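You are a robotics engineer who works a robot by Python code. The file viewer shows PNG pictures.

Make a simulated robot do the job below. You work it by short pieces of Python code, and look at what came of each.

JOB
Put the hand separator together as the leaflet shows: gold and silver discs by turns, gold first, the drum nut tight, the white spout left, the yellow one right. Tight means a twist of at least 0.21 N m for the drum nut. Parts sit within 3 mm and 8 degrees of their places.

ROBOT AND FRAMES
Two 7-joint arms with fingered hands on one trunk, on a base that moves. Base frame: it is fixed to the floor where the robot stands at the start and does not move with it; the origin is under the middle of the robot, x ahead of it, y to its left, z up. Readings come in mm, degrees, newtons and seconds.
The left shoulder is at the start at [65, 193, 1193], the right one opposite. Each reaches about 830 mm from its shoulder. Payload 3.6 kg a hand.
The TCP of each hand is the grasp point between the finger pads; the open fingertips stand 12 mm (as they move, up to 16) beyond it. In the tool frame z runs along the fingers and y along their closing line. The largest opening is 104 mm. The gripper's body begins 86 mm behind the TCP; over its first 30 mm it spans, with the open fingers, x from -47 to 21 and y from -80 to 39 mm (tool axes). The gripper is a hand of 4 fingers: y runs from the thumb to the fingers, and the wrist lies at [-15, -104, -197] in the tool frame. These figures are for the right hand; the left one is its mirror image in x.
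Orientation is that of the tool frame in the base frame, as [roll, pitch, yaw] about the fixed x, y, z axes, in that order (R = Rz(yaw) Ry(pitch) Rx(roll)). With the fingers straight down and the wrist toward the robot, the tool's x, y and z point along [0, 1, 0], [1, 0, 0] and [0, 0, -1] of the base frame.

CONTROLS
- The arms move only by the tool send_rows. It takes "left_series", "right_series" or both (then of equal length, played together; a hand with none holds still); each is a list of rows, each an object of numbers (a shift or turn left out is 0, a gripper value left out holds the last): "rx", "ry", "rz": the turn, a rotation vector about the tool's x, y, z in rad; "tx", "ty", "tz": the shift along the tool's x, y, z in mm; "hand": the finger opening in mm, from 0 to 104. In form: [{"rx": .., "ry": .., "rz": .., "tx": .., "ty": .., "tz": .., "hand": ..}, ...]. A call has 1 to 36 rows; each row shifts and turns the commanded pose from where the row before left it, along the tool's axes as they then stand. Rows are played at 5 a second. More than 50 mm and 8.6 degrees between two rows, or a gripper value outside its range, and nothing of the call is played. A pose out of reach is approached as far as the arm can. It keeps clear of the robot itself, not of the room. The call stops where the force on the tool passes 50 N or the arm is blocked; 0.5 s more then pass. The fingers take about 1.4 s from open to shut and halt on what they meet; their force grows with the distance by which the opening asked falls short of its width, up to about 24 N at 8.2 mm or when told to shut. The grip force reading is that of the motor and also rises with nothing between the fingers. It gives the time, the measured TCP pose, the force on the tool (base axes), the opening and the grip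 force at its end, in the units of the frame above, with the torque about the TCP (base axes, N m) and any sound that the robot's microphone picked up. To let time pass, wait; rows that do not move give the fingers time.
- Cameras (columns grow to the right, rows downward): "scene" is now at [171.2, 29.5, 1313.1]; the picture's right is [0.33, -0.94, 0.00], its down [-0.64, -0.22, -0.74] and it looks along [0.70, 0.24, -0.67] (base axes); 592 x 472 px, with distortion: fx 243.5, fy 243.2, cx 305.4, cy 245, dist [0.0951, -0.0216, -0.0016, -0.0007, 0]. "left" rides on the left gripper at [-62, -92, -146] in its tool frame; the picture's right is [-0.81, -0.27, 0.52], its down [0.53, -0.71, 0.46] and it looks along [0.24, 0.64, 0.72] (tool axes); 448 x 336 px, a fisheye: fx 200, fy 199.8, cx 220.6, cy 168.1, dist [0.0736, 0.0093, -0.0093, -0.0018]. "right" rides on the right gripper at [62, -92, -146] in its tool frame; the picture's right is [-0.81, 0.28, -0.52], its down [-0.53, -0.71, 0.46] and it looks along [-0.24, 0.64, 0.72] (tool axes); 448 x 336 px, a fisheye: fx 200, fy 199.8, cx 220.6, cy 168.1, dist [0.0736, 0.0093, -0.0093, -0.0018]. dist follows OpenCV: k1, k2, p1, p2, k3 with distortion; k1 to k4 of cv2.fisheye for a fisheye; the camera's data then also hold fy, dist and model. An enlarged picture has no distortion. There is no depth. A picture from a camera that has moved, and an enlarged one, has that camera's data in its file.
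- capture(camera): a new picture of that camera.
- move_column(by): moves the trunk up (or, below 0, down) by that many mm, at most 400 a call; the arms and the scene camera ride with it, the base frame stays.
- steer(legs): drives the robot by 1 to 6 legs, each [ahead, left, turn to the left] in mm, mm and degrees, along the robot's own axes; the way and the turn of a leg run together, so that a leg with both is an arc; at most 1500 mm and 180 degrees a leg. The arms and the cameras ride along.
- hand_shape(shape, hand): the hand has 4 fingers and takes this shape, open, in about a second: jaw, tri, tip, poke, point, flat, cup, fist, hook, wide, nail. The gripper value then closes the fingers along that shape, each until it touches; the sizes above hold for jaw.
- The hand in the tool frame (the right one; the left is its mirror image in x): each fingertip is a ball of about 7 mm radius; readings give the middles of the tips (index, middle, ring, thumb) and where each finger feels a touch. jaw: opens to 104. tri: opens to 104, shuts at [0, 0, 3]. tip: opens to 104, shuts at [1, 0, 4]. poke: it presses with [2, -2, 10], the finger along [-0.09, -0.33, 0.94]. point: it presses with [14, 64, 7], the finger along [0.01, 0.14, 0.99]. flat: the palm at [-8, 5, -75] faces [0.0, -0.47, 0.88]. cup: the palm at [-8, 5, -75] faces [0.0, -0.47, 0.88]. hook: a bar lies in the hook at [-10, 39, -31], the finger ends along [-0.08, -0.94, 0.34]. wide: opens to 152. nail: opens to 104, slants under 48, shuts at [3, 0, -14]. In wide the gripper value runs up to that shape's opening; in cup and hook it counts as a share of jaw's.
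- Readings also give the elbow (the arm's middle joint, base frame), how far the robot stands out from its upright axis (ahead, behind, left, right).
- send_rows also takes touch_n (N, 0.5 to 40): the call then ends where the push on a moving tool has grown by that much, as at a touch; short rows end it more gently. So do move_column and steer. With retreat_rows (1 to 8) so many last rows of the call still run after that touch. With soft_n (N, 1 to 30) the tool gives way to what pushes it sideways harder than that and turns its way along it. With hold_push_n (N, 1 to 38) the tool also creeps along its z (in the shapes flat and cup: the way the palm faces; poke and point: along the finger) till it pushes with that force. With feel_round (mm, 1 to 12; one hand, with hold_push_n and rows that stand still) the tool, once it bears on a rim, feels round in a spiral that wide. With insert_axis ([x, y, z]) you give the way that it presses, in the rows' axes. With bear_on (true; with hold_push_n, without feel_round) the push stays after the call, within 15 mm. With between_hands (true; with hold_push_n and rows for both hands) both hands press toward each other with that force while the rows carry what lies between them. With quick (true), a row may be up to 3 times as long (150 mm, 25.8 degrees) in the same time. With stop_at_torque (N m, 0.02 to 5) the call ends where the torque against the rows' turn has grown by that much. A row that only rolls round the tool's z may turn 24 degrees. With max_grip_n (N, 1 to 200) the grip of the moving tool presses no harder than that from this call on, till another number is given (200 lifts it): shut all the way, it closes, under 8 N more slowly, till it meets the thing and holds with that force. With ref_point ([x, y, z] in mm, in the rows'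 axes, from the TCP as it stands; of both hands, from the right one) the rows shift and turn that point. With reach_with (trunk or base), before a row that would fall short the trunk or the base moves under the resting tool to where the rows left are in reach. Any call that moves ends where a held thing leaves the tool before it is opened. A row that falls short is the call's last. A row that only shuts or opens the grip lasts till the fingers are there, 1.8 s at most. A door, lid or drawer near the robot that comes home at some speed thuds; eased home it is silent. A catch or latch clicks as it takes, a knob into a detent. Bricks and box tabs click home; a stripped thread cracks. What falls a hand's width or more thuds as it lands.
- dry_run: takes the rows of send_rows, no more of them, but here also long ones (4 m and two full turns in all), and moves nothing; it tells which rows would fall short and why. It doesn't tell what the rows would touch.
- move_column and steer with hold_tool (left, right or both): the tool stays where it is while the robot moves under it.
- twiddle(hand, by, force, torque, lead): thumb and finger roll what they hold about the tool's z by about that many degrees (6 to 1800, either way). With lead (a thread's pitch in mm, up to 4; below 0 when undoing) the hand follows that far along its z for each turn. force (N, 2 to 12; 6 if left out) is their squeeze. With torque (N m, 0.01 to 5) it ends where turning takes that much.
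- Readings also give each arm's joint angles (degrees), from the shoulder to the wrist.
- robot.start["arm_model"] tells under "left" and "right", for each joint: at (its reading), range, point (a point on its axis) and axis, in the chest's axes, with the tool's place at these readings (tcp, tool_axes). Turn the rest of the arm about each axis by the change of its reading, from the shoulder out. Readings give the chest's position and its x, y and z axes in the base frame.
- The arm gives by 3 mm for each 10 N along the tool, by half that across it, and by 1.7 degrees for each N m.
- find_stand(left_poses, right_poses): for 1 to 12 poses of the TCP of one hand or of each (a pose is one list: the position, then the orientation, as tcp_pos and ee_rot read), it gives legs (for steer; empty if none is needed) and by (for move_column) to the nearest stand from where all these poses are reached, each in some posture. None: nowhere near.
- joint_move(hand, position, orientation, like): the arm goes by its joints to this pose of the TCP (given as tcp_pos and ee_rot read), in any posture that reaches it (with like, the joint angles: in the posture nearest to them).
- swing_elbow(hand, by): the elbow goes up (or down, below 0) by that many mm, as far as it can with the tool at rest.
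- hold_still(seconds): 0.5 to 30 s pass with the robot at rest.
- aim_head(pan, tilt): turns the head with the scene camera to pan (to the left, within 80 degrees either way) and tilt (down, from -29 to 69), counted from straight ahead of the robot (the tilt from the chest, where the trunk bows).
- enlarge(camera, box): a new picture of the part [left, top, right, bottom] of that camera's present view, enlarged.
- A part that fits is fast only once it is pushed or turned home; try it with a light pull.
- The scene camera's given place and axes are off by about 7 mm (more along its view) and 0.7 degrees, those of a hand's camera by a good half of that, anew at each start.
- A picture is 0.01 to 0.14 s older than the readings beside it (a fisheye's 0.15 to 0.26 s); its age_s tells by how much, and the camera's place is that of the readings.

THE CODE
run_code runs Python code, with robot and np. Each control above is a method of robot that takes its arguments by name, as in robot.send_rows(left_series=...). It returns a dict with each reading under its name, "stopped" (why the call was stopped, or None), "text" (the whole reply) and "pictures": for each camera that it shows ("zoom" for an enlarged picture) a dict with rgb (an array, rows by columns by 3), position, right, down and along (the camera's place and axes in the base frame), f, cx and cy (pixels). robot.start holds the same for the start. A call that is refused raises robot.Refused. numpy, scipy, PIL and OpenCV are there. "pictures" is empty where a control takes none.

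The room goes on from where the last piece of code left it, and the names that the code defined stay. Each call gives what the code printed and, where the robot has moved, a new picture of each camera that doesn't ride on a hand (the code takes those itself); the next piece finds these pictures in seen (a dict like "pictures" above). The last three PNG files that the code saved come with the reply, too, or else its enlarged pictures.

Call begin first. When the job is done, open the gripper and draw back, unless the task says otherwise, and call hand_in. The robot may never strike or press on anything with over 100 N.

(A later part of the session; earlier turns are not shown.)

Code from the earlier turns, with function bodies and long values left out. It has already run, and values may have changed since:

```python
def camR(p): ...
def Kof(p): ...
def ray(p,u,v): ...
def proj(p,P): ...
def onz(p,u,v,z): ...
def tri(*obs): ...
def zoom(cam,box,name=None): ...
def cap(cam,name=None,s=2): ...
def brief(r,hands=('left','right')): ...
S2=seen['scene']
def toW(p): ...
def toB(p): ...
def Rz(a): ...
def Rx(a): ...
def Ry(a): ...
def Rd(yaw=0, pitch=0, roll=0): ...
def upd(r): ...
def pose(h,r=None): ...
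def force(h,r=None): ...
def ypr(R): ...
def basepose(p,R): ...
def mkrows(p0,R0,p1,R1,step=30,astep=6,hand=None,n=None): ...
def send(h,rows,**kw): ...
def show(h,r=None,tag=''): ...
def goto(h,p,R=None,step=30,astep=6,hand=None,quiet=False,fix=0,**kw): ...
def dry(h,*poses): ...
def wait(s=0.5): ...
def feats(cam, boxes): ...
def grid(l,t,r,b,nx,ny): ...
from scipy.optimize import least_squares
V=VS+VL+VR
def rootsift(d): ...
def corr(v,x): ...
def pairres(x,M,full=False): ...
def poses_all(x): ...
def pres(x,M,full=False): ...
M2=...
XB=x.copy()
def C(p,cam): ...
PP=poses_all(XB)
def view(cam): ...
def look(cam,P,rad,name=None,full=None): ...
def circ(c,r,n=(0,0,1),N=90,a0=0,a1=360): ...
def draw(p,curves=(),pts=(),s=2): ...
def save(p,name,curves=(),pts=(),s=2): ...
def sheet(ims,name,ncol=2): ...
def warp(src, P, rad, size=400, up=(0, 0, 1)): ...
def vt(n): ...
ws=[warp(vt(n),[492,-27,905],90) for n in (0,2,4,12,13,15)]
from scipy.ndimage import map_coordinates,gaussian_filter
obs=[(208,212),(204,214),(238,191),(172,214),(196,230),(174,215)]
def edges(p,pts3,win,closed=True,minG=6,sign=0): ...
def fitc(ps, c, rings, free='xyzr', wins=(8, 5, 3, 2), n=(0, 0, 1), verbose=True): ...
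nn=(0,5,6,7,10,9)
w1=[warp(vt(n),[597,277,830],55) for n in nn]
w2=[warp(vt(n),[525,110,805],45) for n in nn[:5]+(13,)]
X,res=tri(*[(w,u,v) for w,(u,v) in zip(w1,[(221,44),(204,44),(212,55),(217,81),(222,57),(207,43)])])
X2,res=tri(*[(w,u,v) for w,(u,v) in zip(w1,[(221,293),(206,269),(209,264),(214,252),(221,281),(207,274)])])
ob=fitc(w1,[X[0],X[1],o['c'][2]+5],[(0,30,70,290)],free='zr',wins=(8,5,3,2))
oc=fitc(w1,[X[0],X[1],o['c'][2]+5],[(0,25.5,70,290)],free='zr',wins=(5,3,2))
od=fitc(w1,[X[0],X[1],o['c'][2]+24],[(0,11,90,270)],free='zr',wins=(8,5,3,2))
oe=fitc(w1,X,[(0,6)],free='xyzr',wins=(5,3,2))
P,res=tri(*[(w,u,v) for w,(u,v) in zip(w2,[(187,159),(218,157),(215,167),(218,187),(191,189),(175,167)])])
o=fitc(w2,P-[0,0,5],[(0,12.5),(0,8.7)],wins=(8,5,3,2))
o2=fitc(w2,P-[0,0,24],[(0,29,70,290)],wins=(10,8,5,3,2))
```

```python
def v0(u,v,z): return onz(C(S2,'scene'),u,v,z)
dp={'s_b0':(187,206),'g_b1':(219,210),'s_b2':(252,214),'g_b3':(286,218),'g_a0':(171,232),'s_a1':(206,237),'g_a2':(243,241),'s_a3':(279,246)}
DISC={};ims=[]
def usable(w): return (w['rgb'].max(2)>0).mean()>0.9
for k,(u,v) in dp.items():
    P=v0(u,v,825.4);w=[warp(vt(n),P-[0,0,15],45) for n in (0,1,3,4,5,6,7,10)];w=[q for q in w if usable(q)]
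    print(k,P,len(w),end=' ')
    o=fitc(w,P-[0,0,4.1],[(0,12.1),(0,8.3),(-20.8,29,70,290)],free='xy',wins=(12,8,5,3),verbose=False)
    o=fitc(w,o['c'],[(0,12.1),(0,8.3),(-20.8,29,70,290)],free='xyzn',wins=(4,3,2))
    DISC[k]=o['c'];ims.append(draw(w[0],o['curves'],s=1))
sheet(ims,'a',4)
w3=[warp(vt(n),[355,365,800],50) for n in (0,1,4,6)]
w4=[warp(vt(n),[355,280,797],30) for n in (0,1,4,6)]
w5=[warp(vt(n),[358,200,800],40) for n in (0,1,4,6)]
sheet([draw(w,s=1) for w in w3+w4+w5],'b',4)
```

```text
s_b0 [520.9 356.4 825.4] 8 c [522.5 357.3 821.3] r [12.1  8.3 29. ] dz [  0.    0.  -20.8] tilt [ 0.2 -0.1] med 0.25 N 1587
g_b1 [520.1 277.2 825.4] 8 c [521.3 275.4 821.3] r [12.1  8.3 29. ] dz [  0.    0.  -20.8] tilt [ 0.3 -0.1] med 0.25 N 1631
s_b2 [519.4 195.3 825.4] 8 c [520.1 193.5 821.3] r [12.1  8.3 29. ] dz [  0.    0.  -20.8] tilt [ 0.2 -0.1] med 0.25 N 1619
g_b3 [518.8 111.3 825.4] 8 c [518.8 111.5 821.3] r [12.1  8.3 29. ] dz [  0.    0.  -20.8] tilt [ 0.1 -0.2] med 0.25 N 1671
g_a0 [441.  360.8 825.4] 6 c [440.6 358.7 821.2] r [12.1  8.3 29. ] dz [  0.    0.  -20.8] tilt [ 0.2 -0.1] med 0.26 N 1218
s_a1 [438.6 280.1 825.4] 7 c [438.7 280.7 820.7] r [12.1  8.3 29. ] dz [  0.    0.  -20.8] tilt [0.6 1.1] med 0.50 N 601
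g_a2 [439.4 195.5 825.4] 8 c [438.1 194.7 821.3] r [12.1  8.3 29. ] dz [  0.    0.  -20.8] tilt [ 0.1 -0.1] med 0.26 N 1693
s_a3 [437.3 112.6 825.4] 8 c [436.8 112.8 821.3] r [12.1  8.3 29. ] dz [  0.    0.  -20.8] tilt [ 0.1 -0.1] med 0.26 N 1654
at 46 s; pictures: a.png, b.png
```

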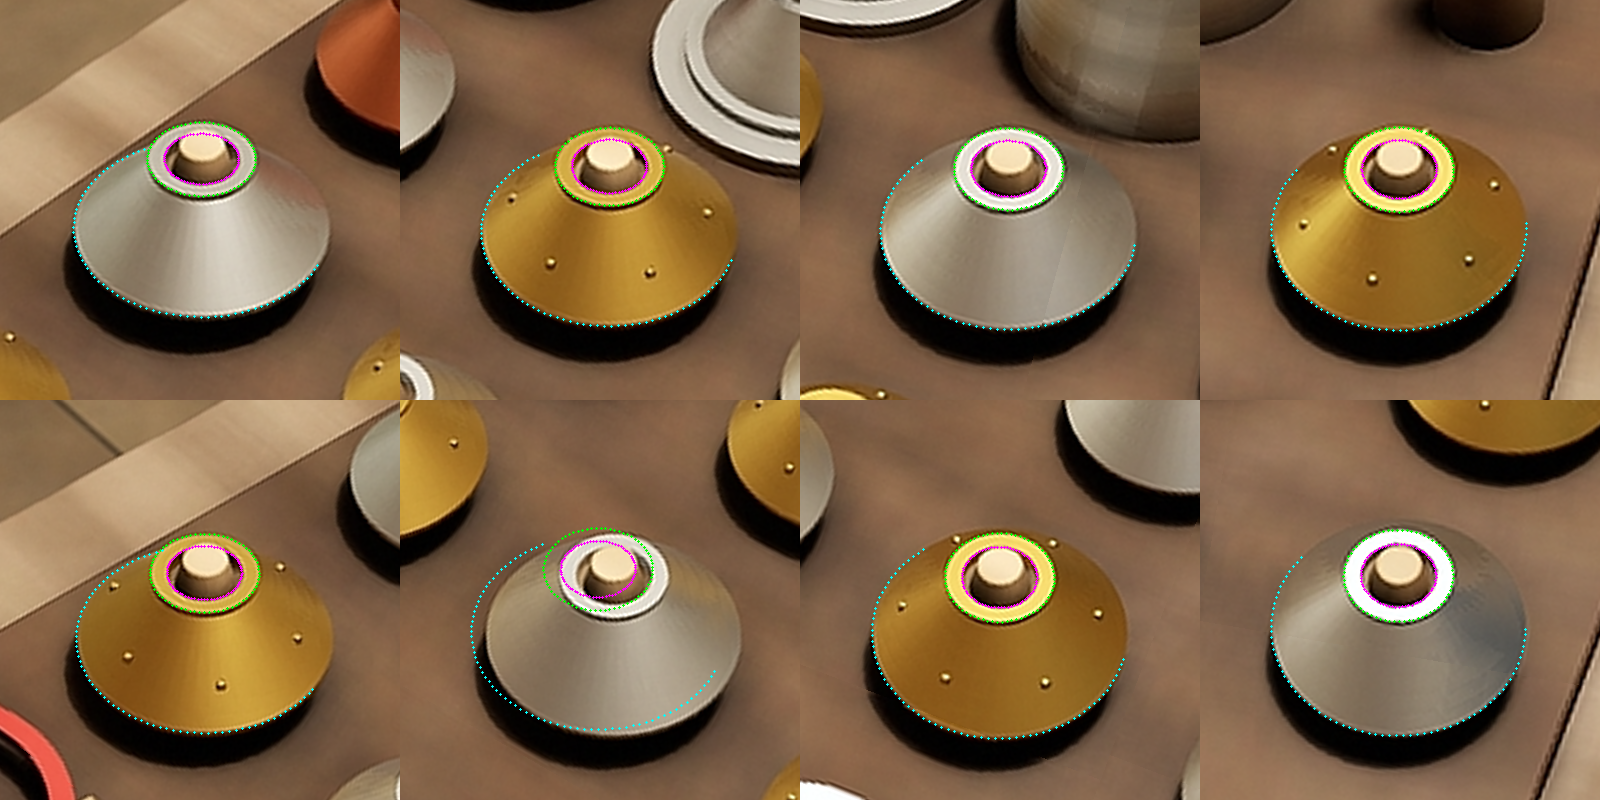

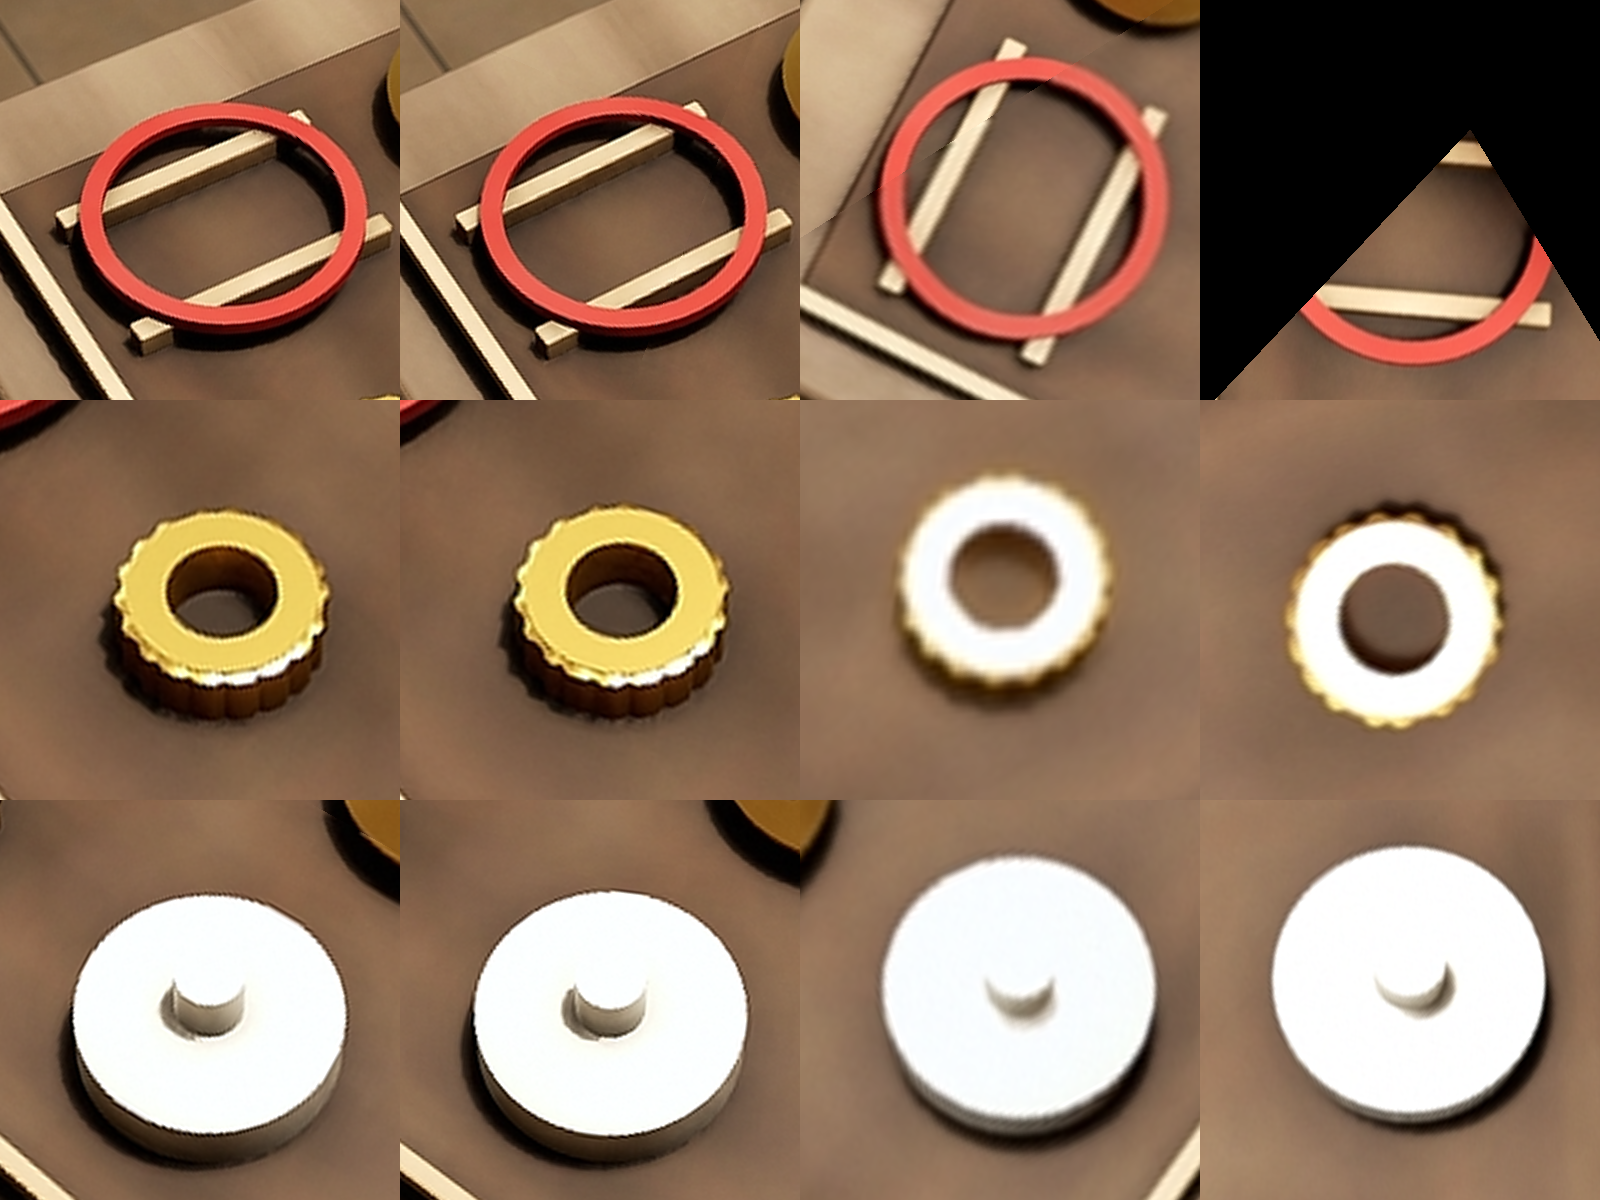

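```python
w=[warp(vt(n),[439.3,276.7,810],45) for n in (0,1,3,4,5,6,7,10)];w=[q for q in w if usable(q)]
o=fitc(w,[439.3,276.7,821.3],[(0,12.1),(0,8.3),(-20.8,29,70,290)],free='xyz',wins=(4,3,2));DISC['s_a1']=o['c']
X,res=tri(*[(w,u,v) for w,(u,v) in zip(w3,[(223,213),(223,209),(223,196)])]);print('ring',X,res)
o3=fitc(w3[:3],X,[(0,36),(0,30.5)],wins=(6,4,3,2));RING=o3['c']
X,res=tri(*[(w,u,v) for w,(u,v) in zip(w4,[(223,190),(222,190),(204,176),(195,218)])]);print('nut',X,res)
o4=fitc(w4,X,[(0,8.2)],wins=(6,4,3,2));NUT=o4['c']
X,res=tri(*[(w,u,v) for w,(u,v) in zip(w5,[(210,215),(211,213),(219,185),(208,180)])]);print('float',X,res)
o5=fitc(w5,X,[(0,27)],wins=(6,4,3,2));FLOAT=o5['c']
o5b=fitc(w5[:2],FLOAT+[0,0,12],[(0,7,70,220)],free='zr',wins=(8,4,3,2))
o5c=fitc(w5[:2],FLOAT-[0,0,12],[(0,27,90,200)],free='z',wins=(8,4,3,2))
sheet([draw(w,o3['curves'],s=1) for w in w3]+[draw(w,o4['curves']+[circ(NUT-[0,0,1.5],16),circ(NUT-[0,0,12],16)],s=1) for w in w4]+[draw(w,o5['curves']+o5b['curves']+o5c['curves'],s=1) for w in w5],'a',4)
w6=[warp(vt(n),[604,358,815],45) for n in (0,6,7,10)]
w7=[warp(vt(n),[602,192,825],55) for n in (0,6,7,10)]
w8=[warp(vt(n),[600,110,835],55) for n in (0,6,7,13)]
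sheet([draw(w,s=1) for w in w6+w7+w8],'b',4)
```

```text
c [439.4 276.7 821.2] r [12.1  8.3 29. ] dz [  0.    0.  -20.8] tilt [0. 0.] med 0.26 N 1454
ring [358.9 360.2 797.9] [0.4 0.5 0.2]
c [358.9 360.  799.2] r [35.8 30.4] dz [0. 0.] tilt [0. 0.] med 0.24 N 424
nut [357.5 278.  799.6] [0.3 0.1 0.1 0.4]
c [357.5 278.  799.4] r [8.3] dz [0.] tilt [0. 0.] med 0.28 N 292
float [356.3 195.9 801.1] [0.2 0.2 0.3 0.5]
c [356.2 196.  802.5] r [27.1] dz [0.] tilt [0. 0.] med 0.24 N 292
c [356.2 196.  816.9] r [6.8] dz [0.] tilt [0. 0.] med 0.24 N 81
c [356.2 196.  790.2] r [27.] dz [0.] tilt [0. 0.] med 0.25 N 97
at 46 s; pictures: a.png, b.png
```

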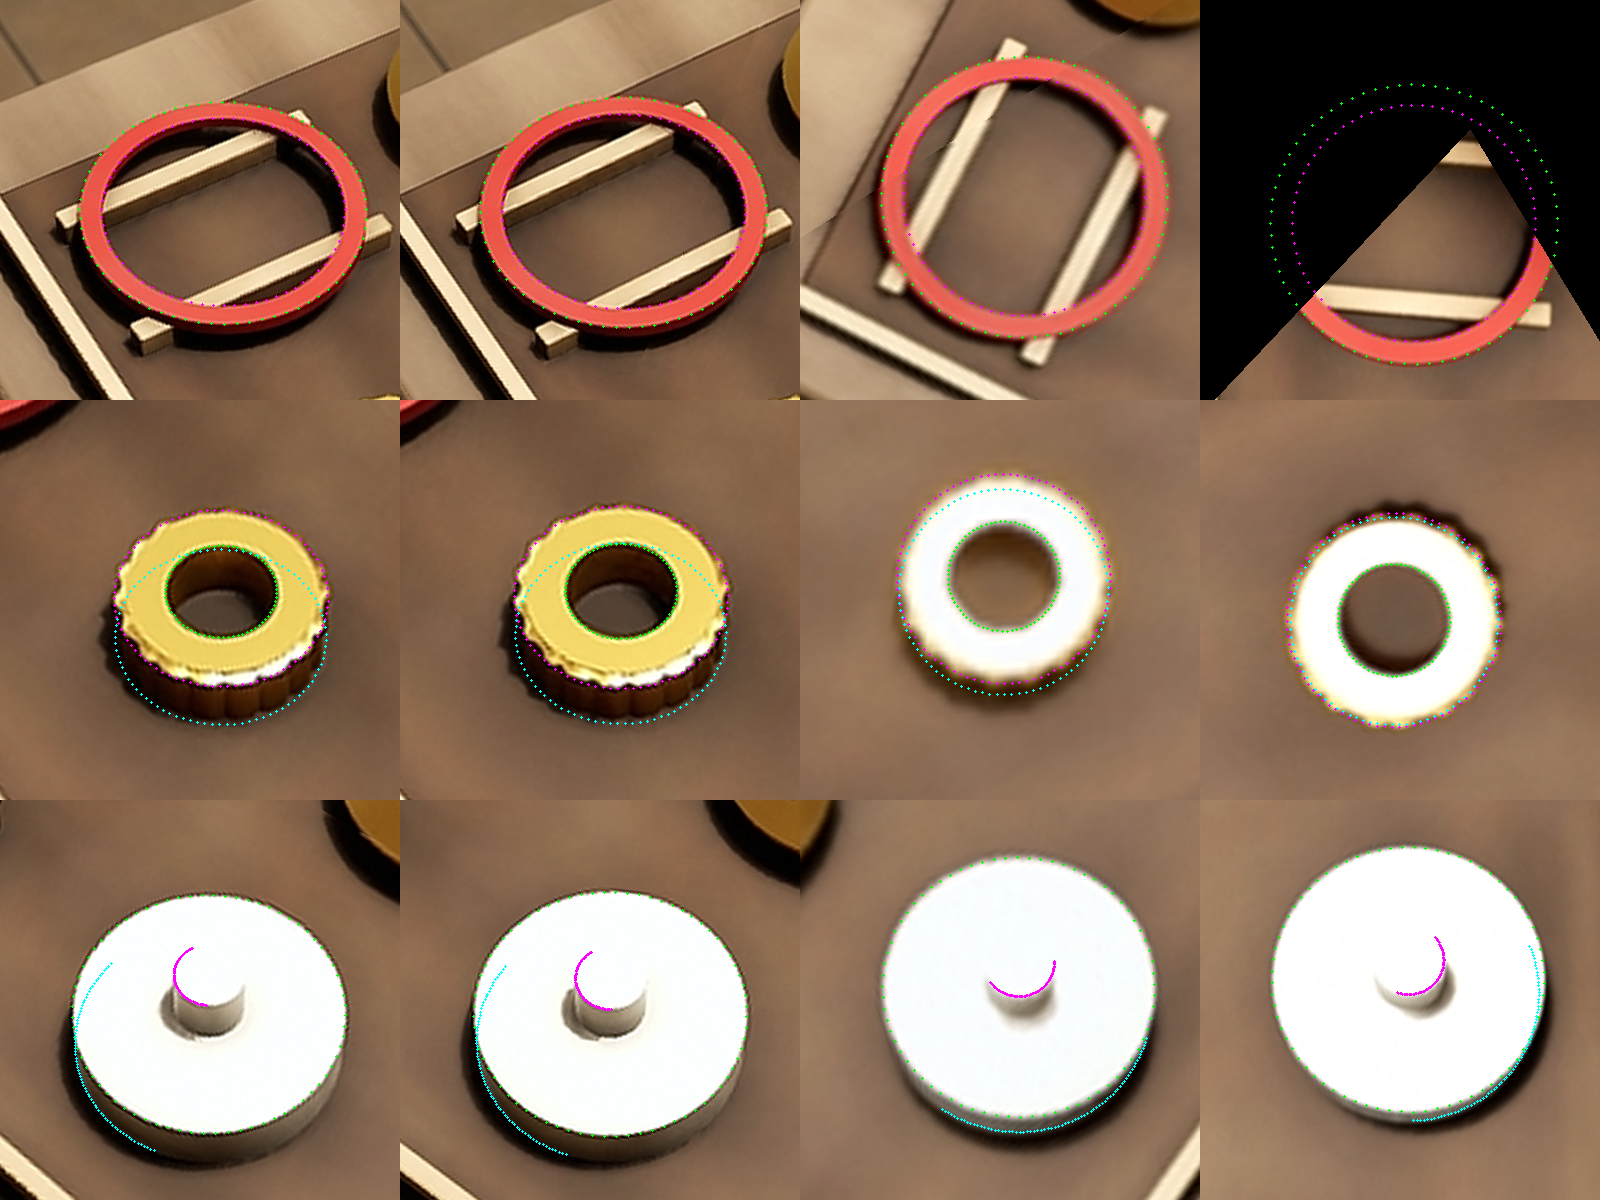

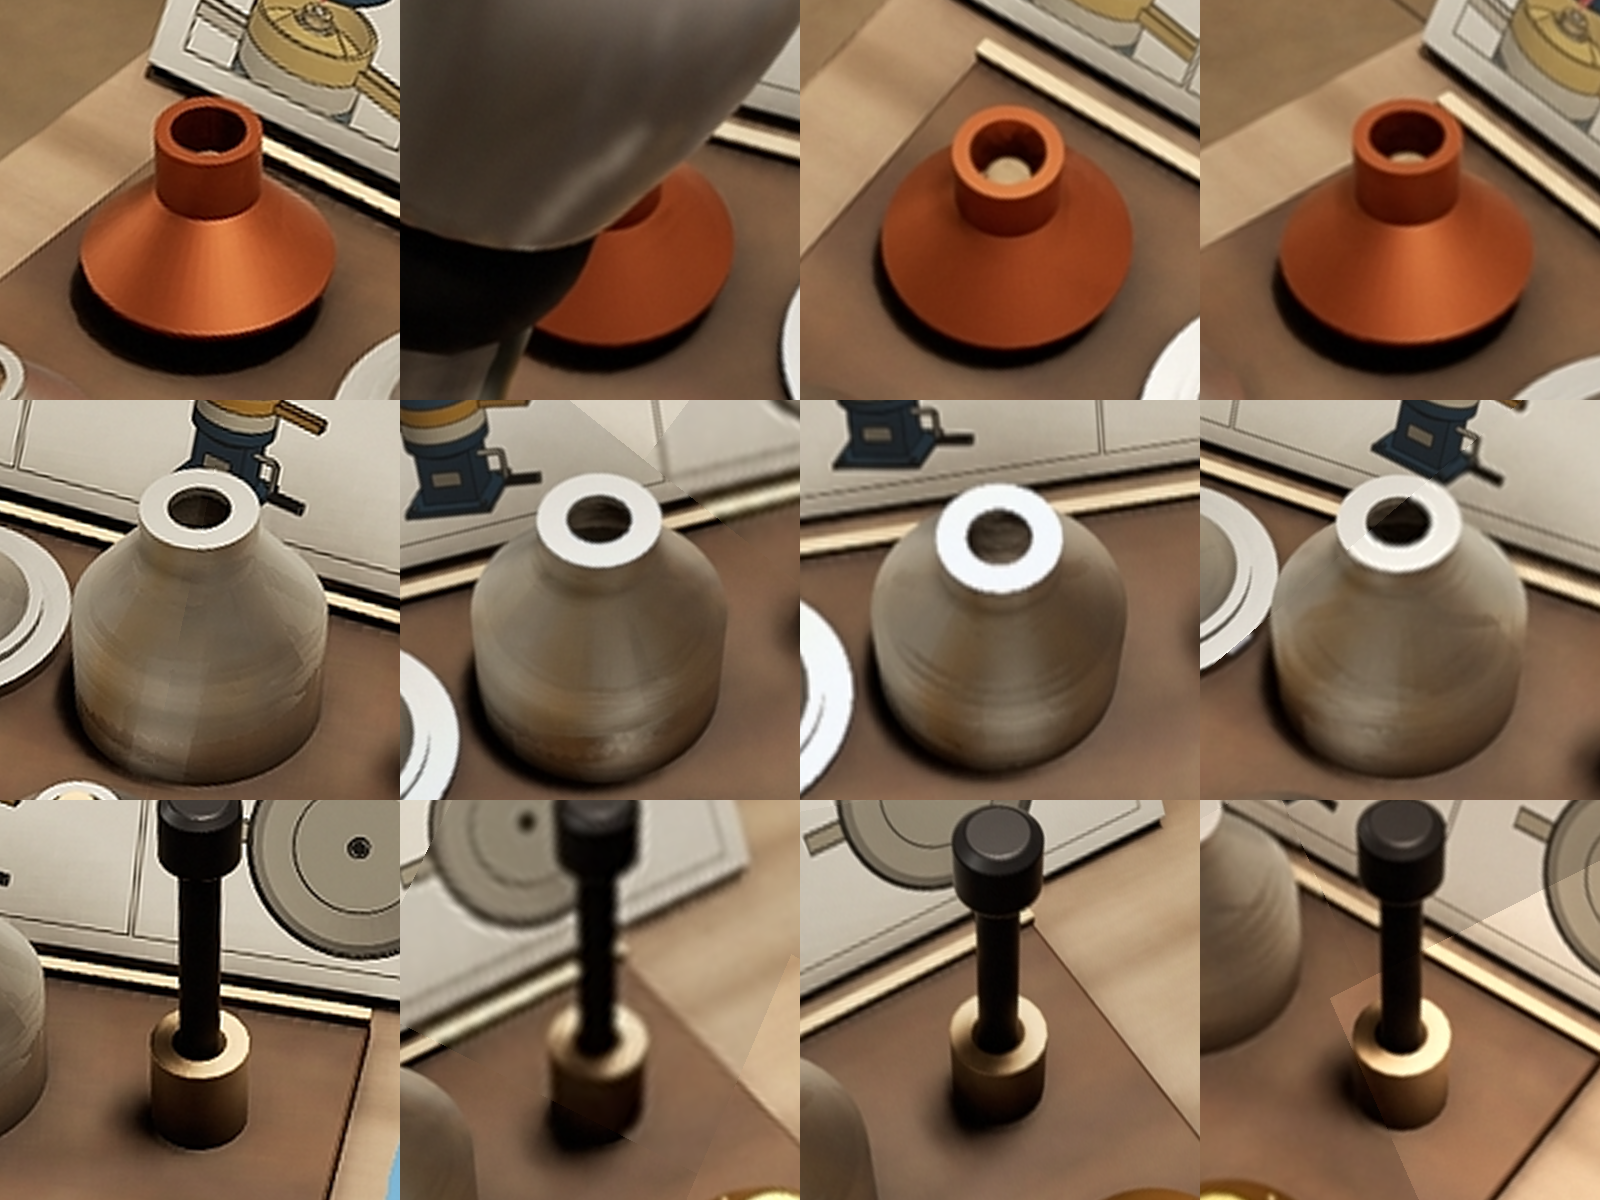

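```python
w6b=[w6[0],w6[2],w6[3]]
X,res=tri(*[(w,u,v) for w,(u,v) in zip(w6b,[(208,130),(209,151),(208,135)])]);print('copper',X,res)
o6=fitc(w6b,X,[(0,12),(0,8.5)],wins=(6,4,3,2));COP=o6['c']
o6b=fitc(w6b,COP-[0,0,36],[(0,29,70,290)],free='zr',wins=(10,6,4,3,2))
o6c=fitc(w6b,COP-[0,0,16],[(0,12,120,260)],free='z',wins=(8,4,3,2))
X,res=tri(*[(w,u,v) for w,(u,v) in zip(w7,[(199,109),(200,120),(200,137),(199,120)])]);print('hood',X,res)
o7=fitc(w7,X,[(0,16),(0,8.5)],wins=(6,4,3,2));HOOD=o7['c']
o7b=fitc(w7,[HOOD[0],HOOD[1],789],[(0,35,120,240)],free='zr',wins=(10,6,4,3,2))
w8=[warp(vt(n),[600,110,850],65) for n in (0,6,7,13)]
sheet([draw(w,o6['curves']+o6b['curves']+o6c['curves'],s=1) for w in w6]+[draw(w,o7['curves']+o7b['curves']+[circ([HOOD[0],HOOD[1],825],35),circ(HOOD-[0,0,8],16)],s=1) for w in w7]+[draw(w,s=1) for w in w8],'a',4)
w9=[warp(vt(n),[365,-350,810],110) for n in (0,2,11,12)]
w10=[warp(vt(n),[545,-360,810],110) for n in (0,2,11,12)]
w11=[warp(vt(n),[790,-120,810],90) for n in (0,2,11,12)]
w12=[warp(vt(n),[770,-345,830],130) for n in (0,2,11,4)]
sheet([draw(w,s=1) for w in w9+w10+w11+w12],'b',4)
```

```text
copper [604.4 355.8 835.8] [0.1 0.1 0.2]
c [604.2 355.9 836. ] r [12.   8.4] dz [0. 0.] tilt [0. 0.] med 0.24 N 427
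c [604.2 355.9 801.1] r [29.1] dz [0.] tilt [0. 0.] med 0.25 N 176
c [604.2 355.9 819.9] r [12.] dz [0.] tilt [0. 0.] med 0.24 N 203
hood [601.7 192.  858.7] [0.2 0.3 0.1 0.6]
c [601.8 192.2 858.8] r [16.1  8.4] dz [0. 0.] tilt [0. 0.] med 0.24 N 580
c [601.8 192.2 787.8] r [35.3] dz [0.] tilt [0. 0.] med 0.23 N 224
at 46 s; pictures: a.png, b.png
```

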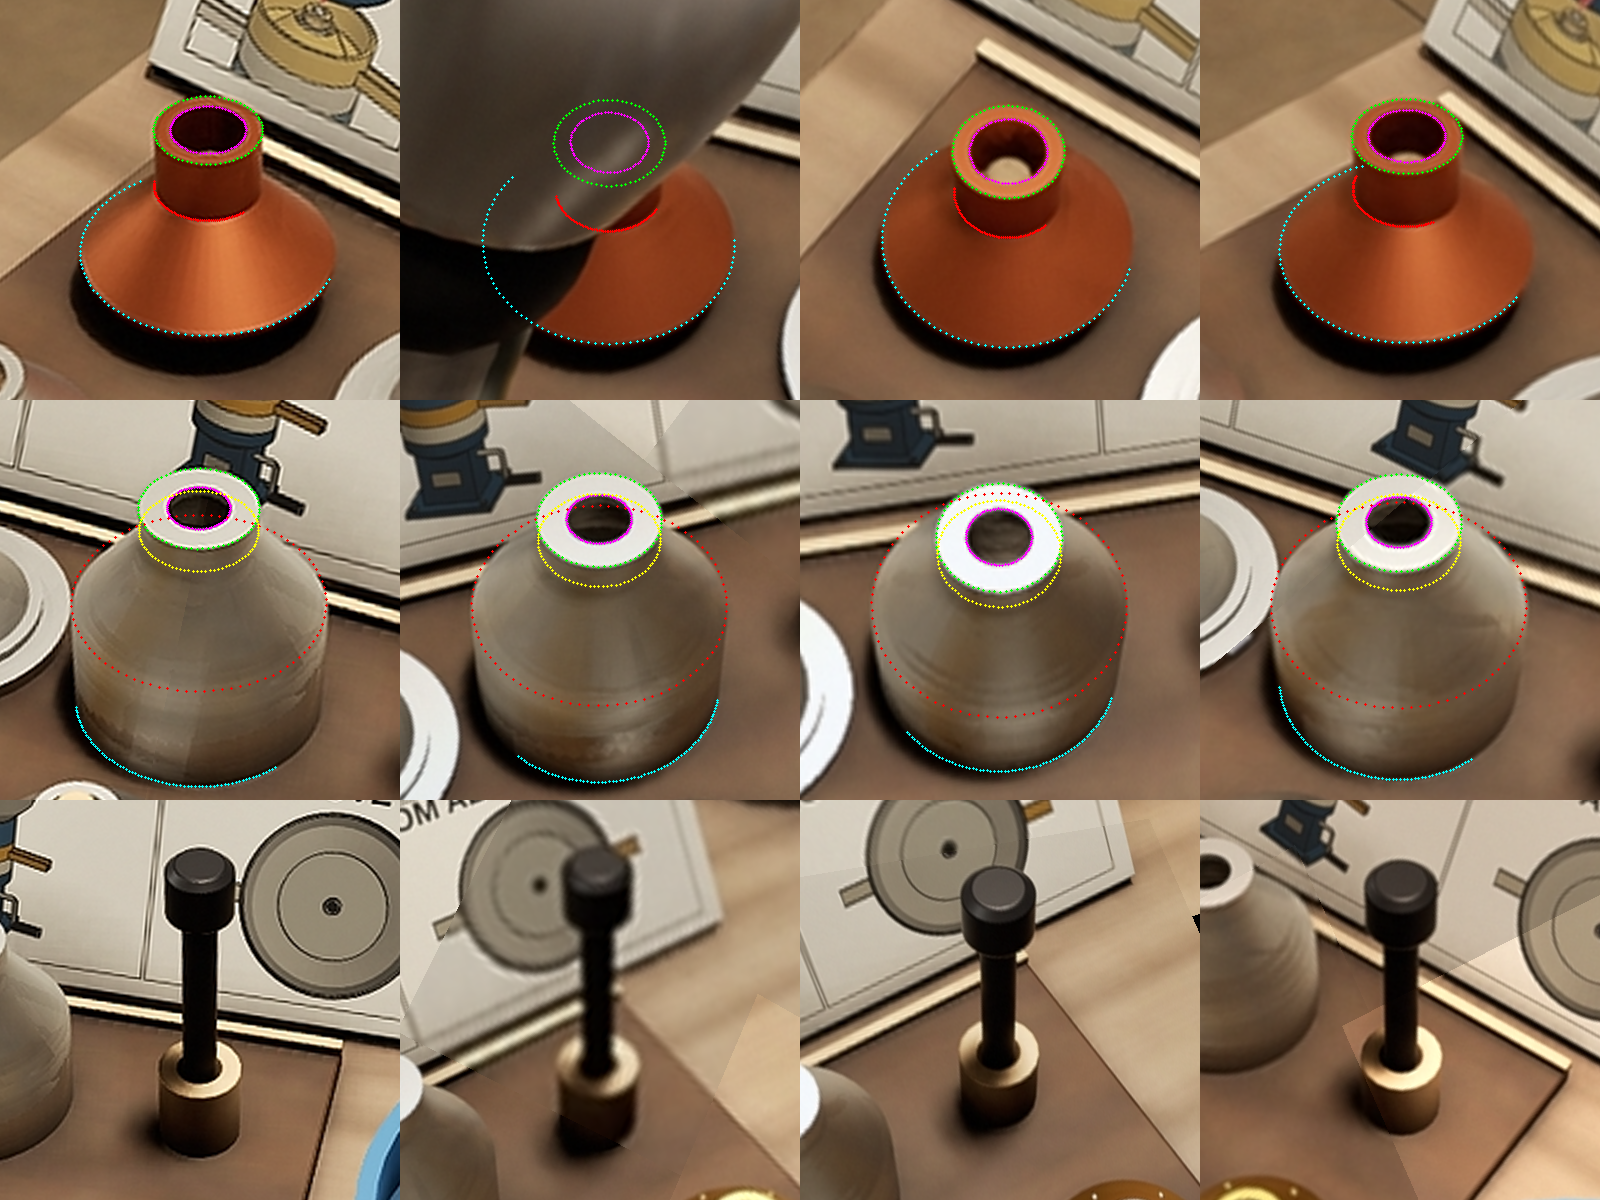

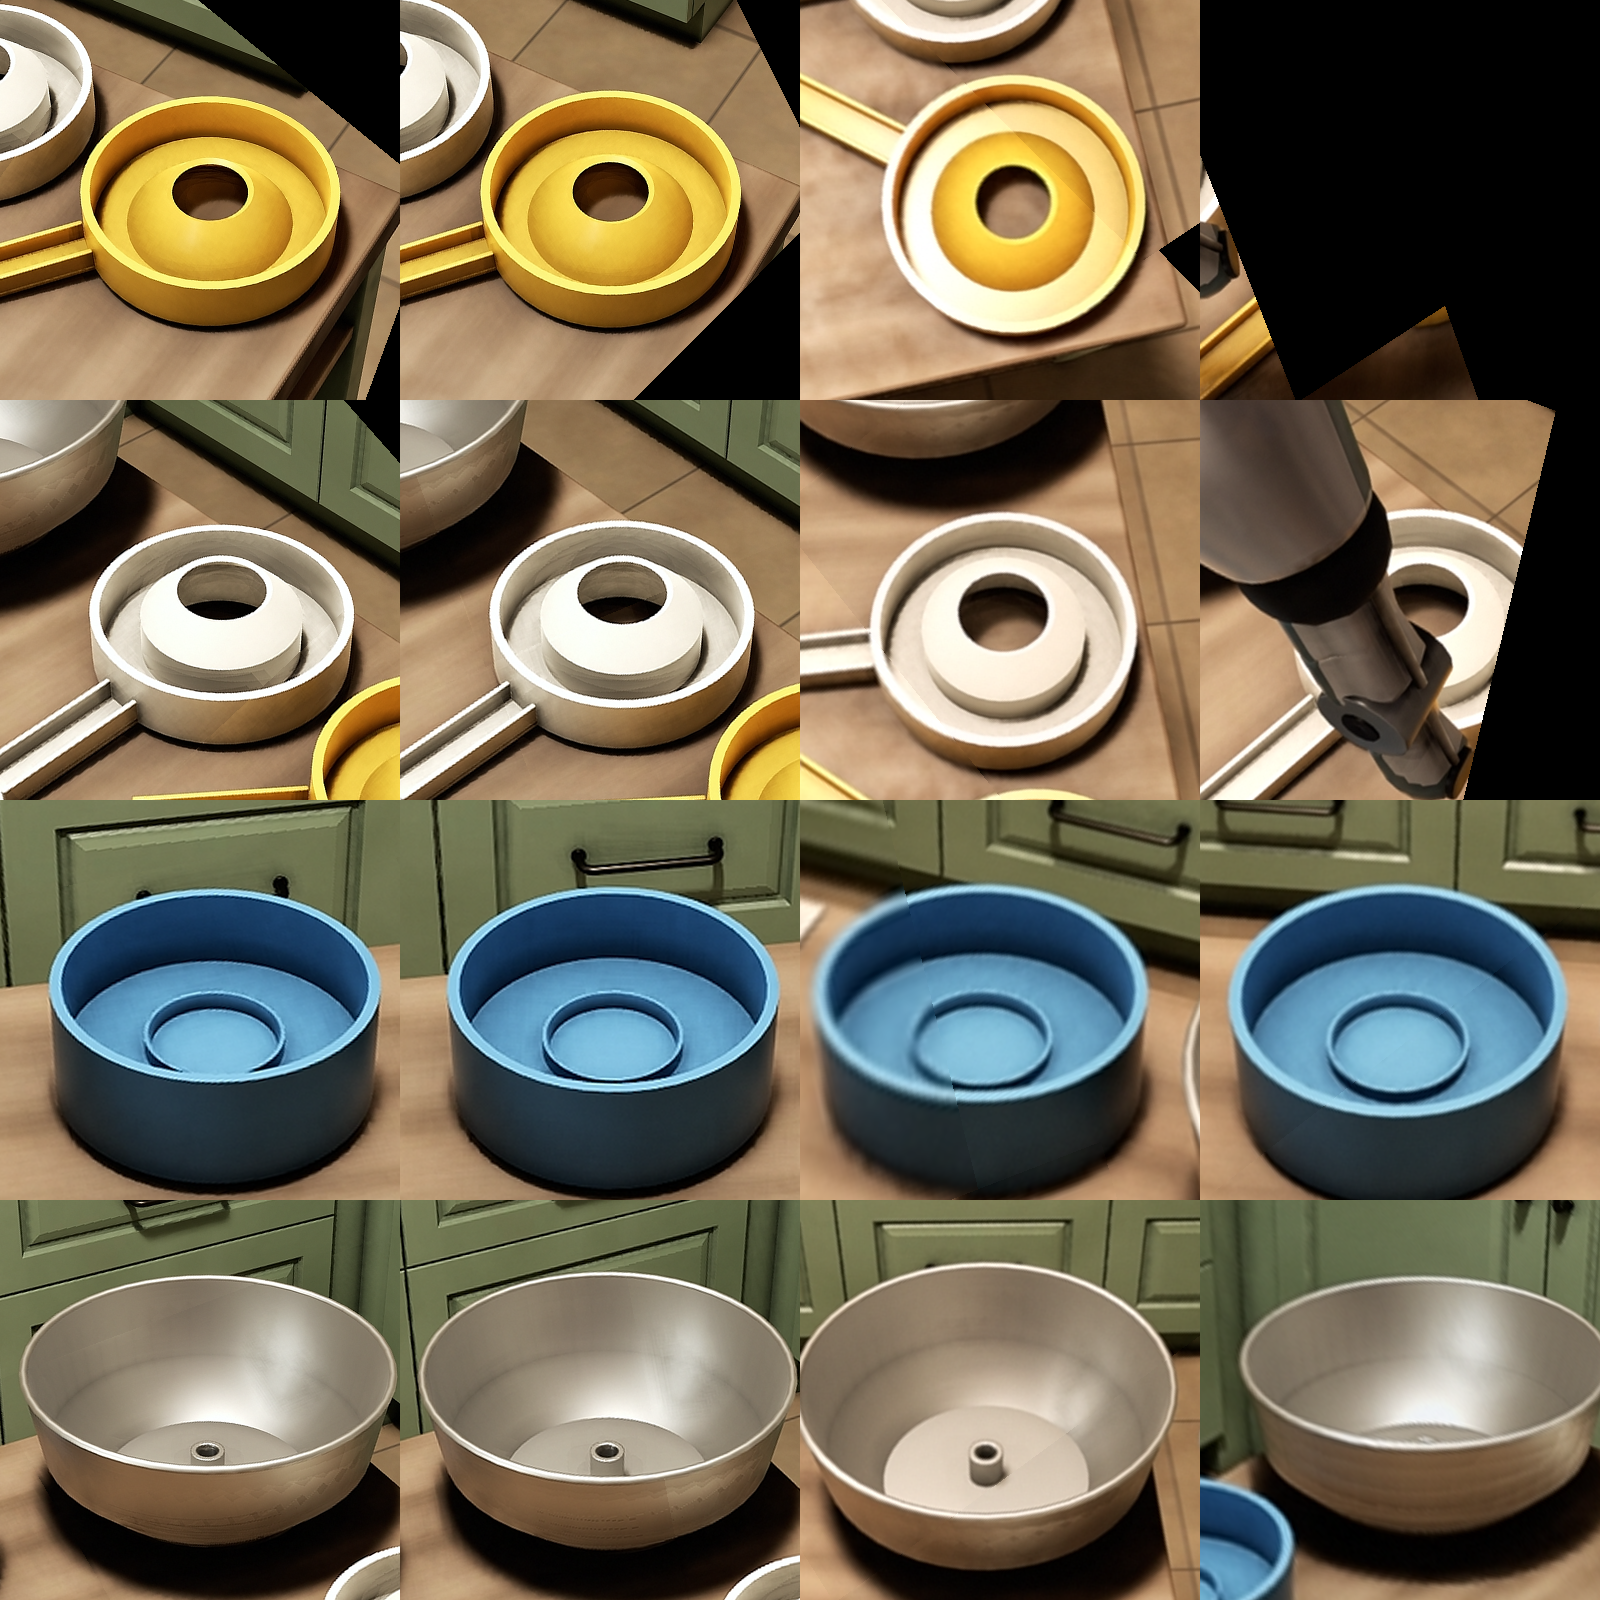

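```python
r=goto('left',[520,170,1020],Rd(-80),step=40,astep=7,fix=1)
def grip(h,w,n=1,**kw): return send(h,[{'hand':float(w)}]+[{}]*n,**kw)
ims=[];FT={}
for shape in ('jaw','tri','tip'):
    upd(robot.hand_shape(shape=shape,hand='left'))
    for w in (90,72,58,32,15):
        r=grip('left',w,2);FT[shape,w]=r['left_fingertips'];print(shape,w,r['left_finger_gap'],r['left_fingertips'])
        if w in (58,15):
            p,R=pose('left');z=look('scene',p+R@[0,0,-45],85)
            ims.append(draw(z,[circ(p+R@np.array(t),7,n=z['position']-p,N=24) for t in r['left_fingertips']],[p,p+R@[0,0,-75]],s=1))
sheet(ims,'a',2)
```

```text
[left] t=50.0 p=[ 520.3  169.6 1019.7] ypr=[-80.   -0.2   0.1] F=[-0.3  0.   0.1] T=[-0.05, 0.01, 0.0] gap=103.5 gf=0.0 stop=None
    > left joints allow a turn about the tool's z of: [50.0, -40.0]
jaw 90 88.7 [[-5.8, 50.6, 4.0], [10.7, 52.4, 3.2], [27.0, 52.3, -0.1], [-0.2, -50.6, 3.1]]
jaw 72 72.7 [[-6.2, 43.2, 3.5], [10.6, 43.0, 3.8], [27.3, 44.4, -0.4], [0.6, -43.8, 2.1]]
jaw 58 57.1 [[-6.2, 35.1, 3.7], [11.0, 36.3, 3.1], [26.0, 36.2, 0.5], [0.5, -36.0, 2.8]]
jaw 32 30.4 [[-5.4, 23.4, 3.9], [10.9, 23.4, 3.3], [27.4, 24.1, 0.3], [0.0, -24.9, 3.0]]
jaw 15 16.1 [[-6.2, 15.3, 5.0], [11.6, 15.4, 3.5], [27.3, 14.5, 0.6], [-0.5, -14.7, 3.8]]
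tri 90 91.5 [[-9.0, 52.1, 4.3], [9.3, 52.0, 3.5], [25.2, -6.9, -54.9], [0.0, -52.3, 3.3]]
tri 72 74.9 [[-7.4, 42.7, 3.5], [9.4, 41.5, 4.1], [25.2, -6.9, -54.9], [-0.8, -44.5, 3.8]]
tri 58 57.5 [[-8.3, 36.0, 3.8], [9.2, 36.4, 4.4], [25.2, -6.9, -54.9], [0.4, -37.3, 2.8]]
tri 32 31.9 [[-9.0, 23.0, 4.3], [9.6, 22.6, 2.5], [25.2, -6.9, -54.9], [1.0, -23.2, 1.0]]
tri 15 13.6 [[-8.8, 14.0, 3.7], [8.9, 13.4, 4.1], [25.2, -6.9, -54.9], [-0.3, -15.5, 2.8]]
tip 90 88.2 [[-0.3, 52.2, 3.8], [9.2, -2.5, -47.1], [25.2, -6.9, -54.9], [0.2, -52.9, 3.1]]
tip 72 74.3 [[-0.3, 42.4, 4.1], [8.8, -3.9, -46.7], [25.2, -6.9, -54.9], [-1.5, -44.0, 3.1]]
tip 58 60.3 [[1.0, 36.2, 3.4], [8.8, -3.9, -46.7], [24.8, -6.4, -55.4], [0.6, -37.1, 2.6]]
tip 32 29.8 [[-0.5, 22.7, 4.0], [8.8, -3.9, -46.7], [24.8, -6.4, -55.4], [0.1, -23.8, 3.4]]
tip 15 16.4 [[-1.4, 14.0, 3.8], [8.8, -3.9, -46.7], [24.6, -6.8, -54.5], [0.5, -15.1, 2.5]]
at 74 s; pictures: scene, a.png
```

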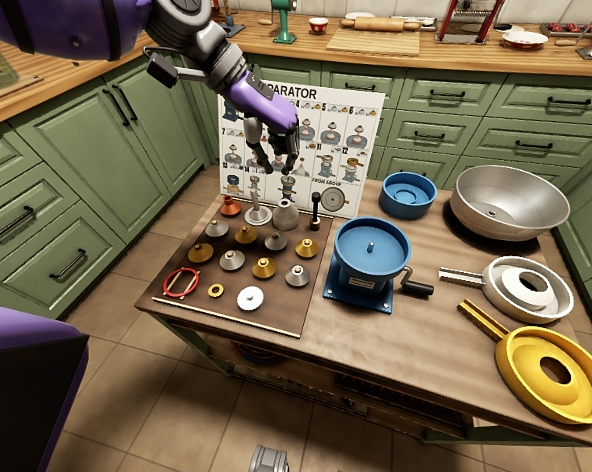

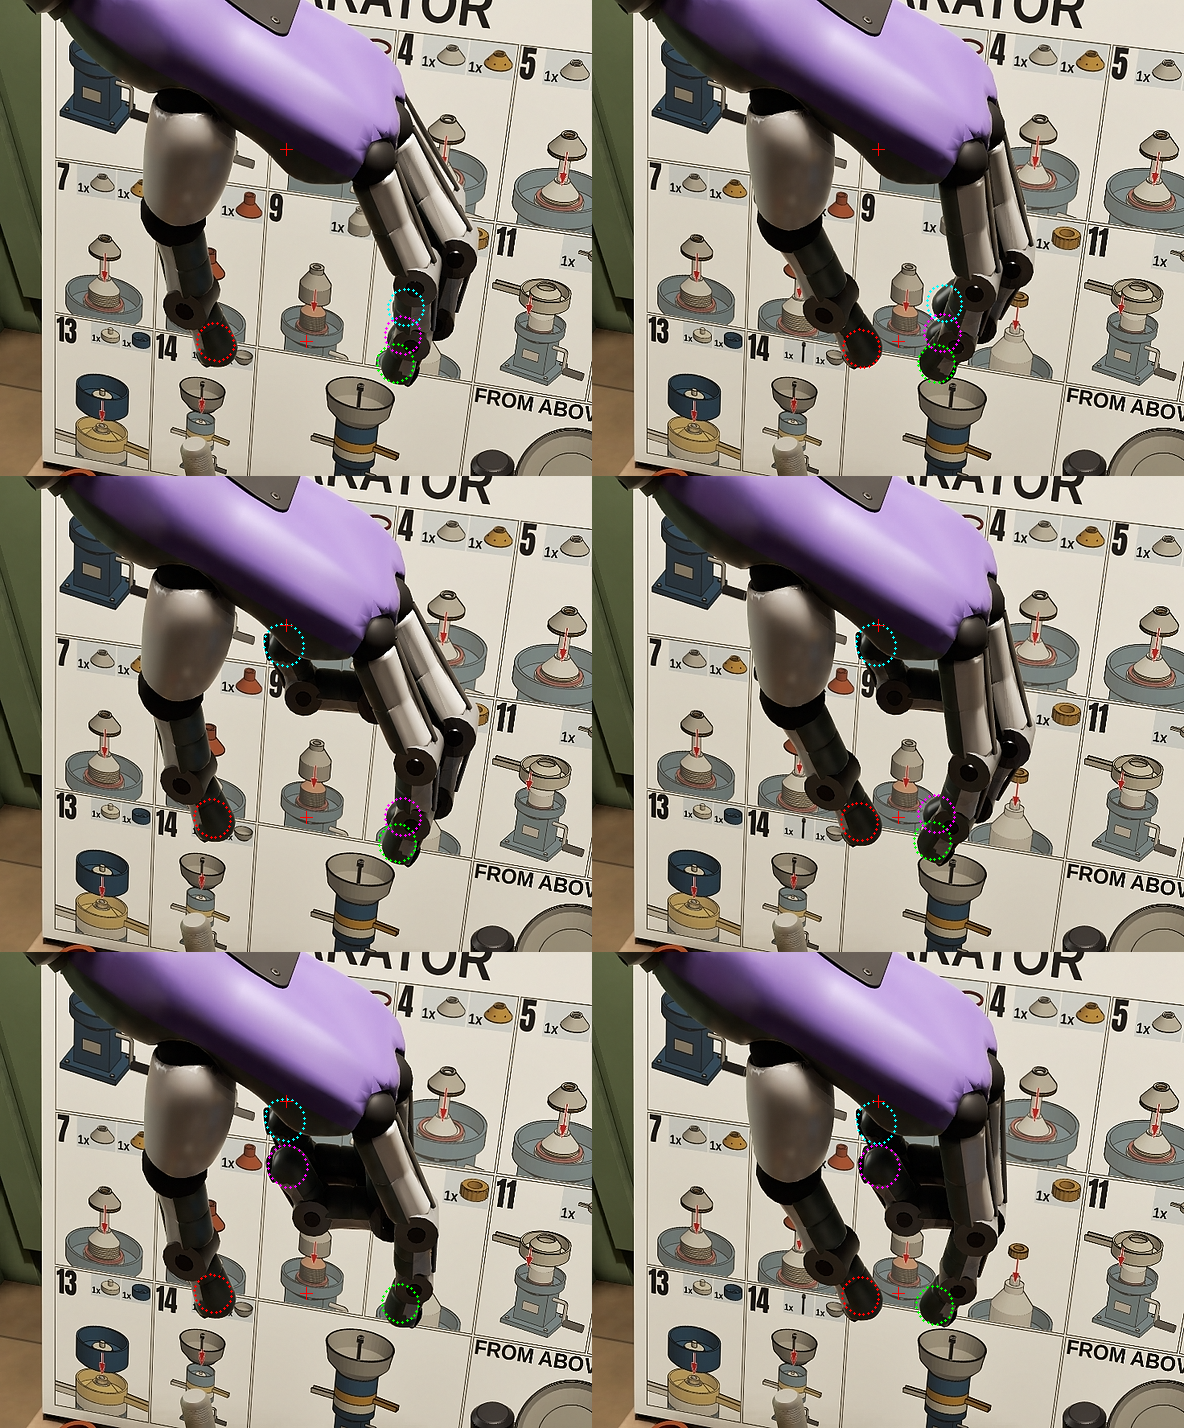

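```python
X,res=tri(*[(w,u,v) for w,(u,v) in zip([w8[0],w8[2],w8[3]],[(200,66),(198,86),(201,77)])]);print('plug top',X,res);PLUG=X
X,res=tri(*[(w,u,v) for w,(u,v) in zip([w8[0],w8[2],w8[3]],[(200,266),(198,248),(201,256)])]);print('holder top',X,res)
# leaflet plane from matched features
e,dep=pres(XB,M2,True);PT=[]
for (i,j,ok),ee in zip(M2,e):
    if (i,j) in((0,13),(4,13),(5,15),(0,5)):
        for (a,b) in ok[np.abs(ee)<0.5]:
            A=np.zeros((3,3));bb=np.zeros(3)
            for n,k in((i,a),(j,b)):
                d=PP[n][1]@V[n]['rays'][k];Mx=np.eye(3)-np.outer(d,d);A+=Mx;bb+=Mx@PP[n][0]
            PT.append(np.linalg.solve(A,bb))
PT=np.array(PT);m=(PT[:,0]>660)&(PT[:,0]<900)&(PT[:,2]>810)&(PT[:,1]>0)&(PT[:,1]<450);Q=PT[m]
s=least_squares(lambda c:c[0]+c[1]*(Q[:,1]-230)+c[2]*(Q[:,2]-790)-Q[:,0],[680,0,.3],loss='cauchy');print('leaflet x=',np.round(s.x,3).tolist(),Q.min(0),Q.max(0))
AX=np.array([472.7,-28.2]);DB=np.array([603.1,274.2])
def P3(xy,z): return np.array([xy[0],xy[1],z],float)
for yaw in(-45,-60,-75):
    print(yaw,dry('left',(P3(DB,950),Rd(yaw)),(P3(DB,860),Rd(yaw)),(P3(DB,1030),Rd(yaw)),(P3(AX,1030),Rd(yaw)),(P3(AX,910),Rd(yaw))).split('\n')[0])
```

```text
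plug top [600.9 110.1 906.5] [0.7 0.1 0.7]
holder top [600.9 109.9 818.1] [0.2 0.4 0.5]
leaflet x= [666.428, 0.016, 0.577] [677.   13.7 811.9] [ 889.7  412.2 1074.5]
-45 left hand would fall short: row 5, 6 (row 5: joint 2 at its end (1 is at the shoulder); short by 6.0 mm and 0.0 degrees; another posture of the arm reaches the last pose; with reach_with the robot looks for a place from which the rows are in reach)
-60 left hand would fall short: row 5 (row 5: joint 1, 2 at its end (1 is at the shoulder); short by 21.0 mm and 0.0 degrees; another posture of the arm reaches the last pose; with reach_with the robot looks for a place from which the rows are in reach)
-75 left hand would fall short: row 5 (row 5: joint 1, 2 at its end (1 is at the shoulder); short by 60.0 mm and 0.0 degrees; another posture of the arm reaches the last pose; with reach_with the robot looks for a place from which the rows are in reach)
at 74 s; pictures: scene
```

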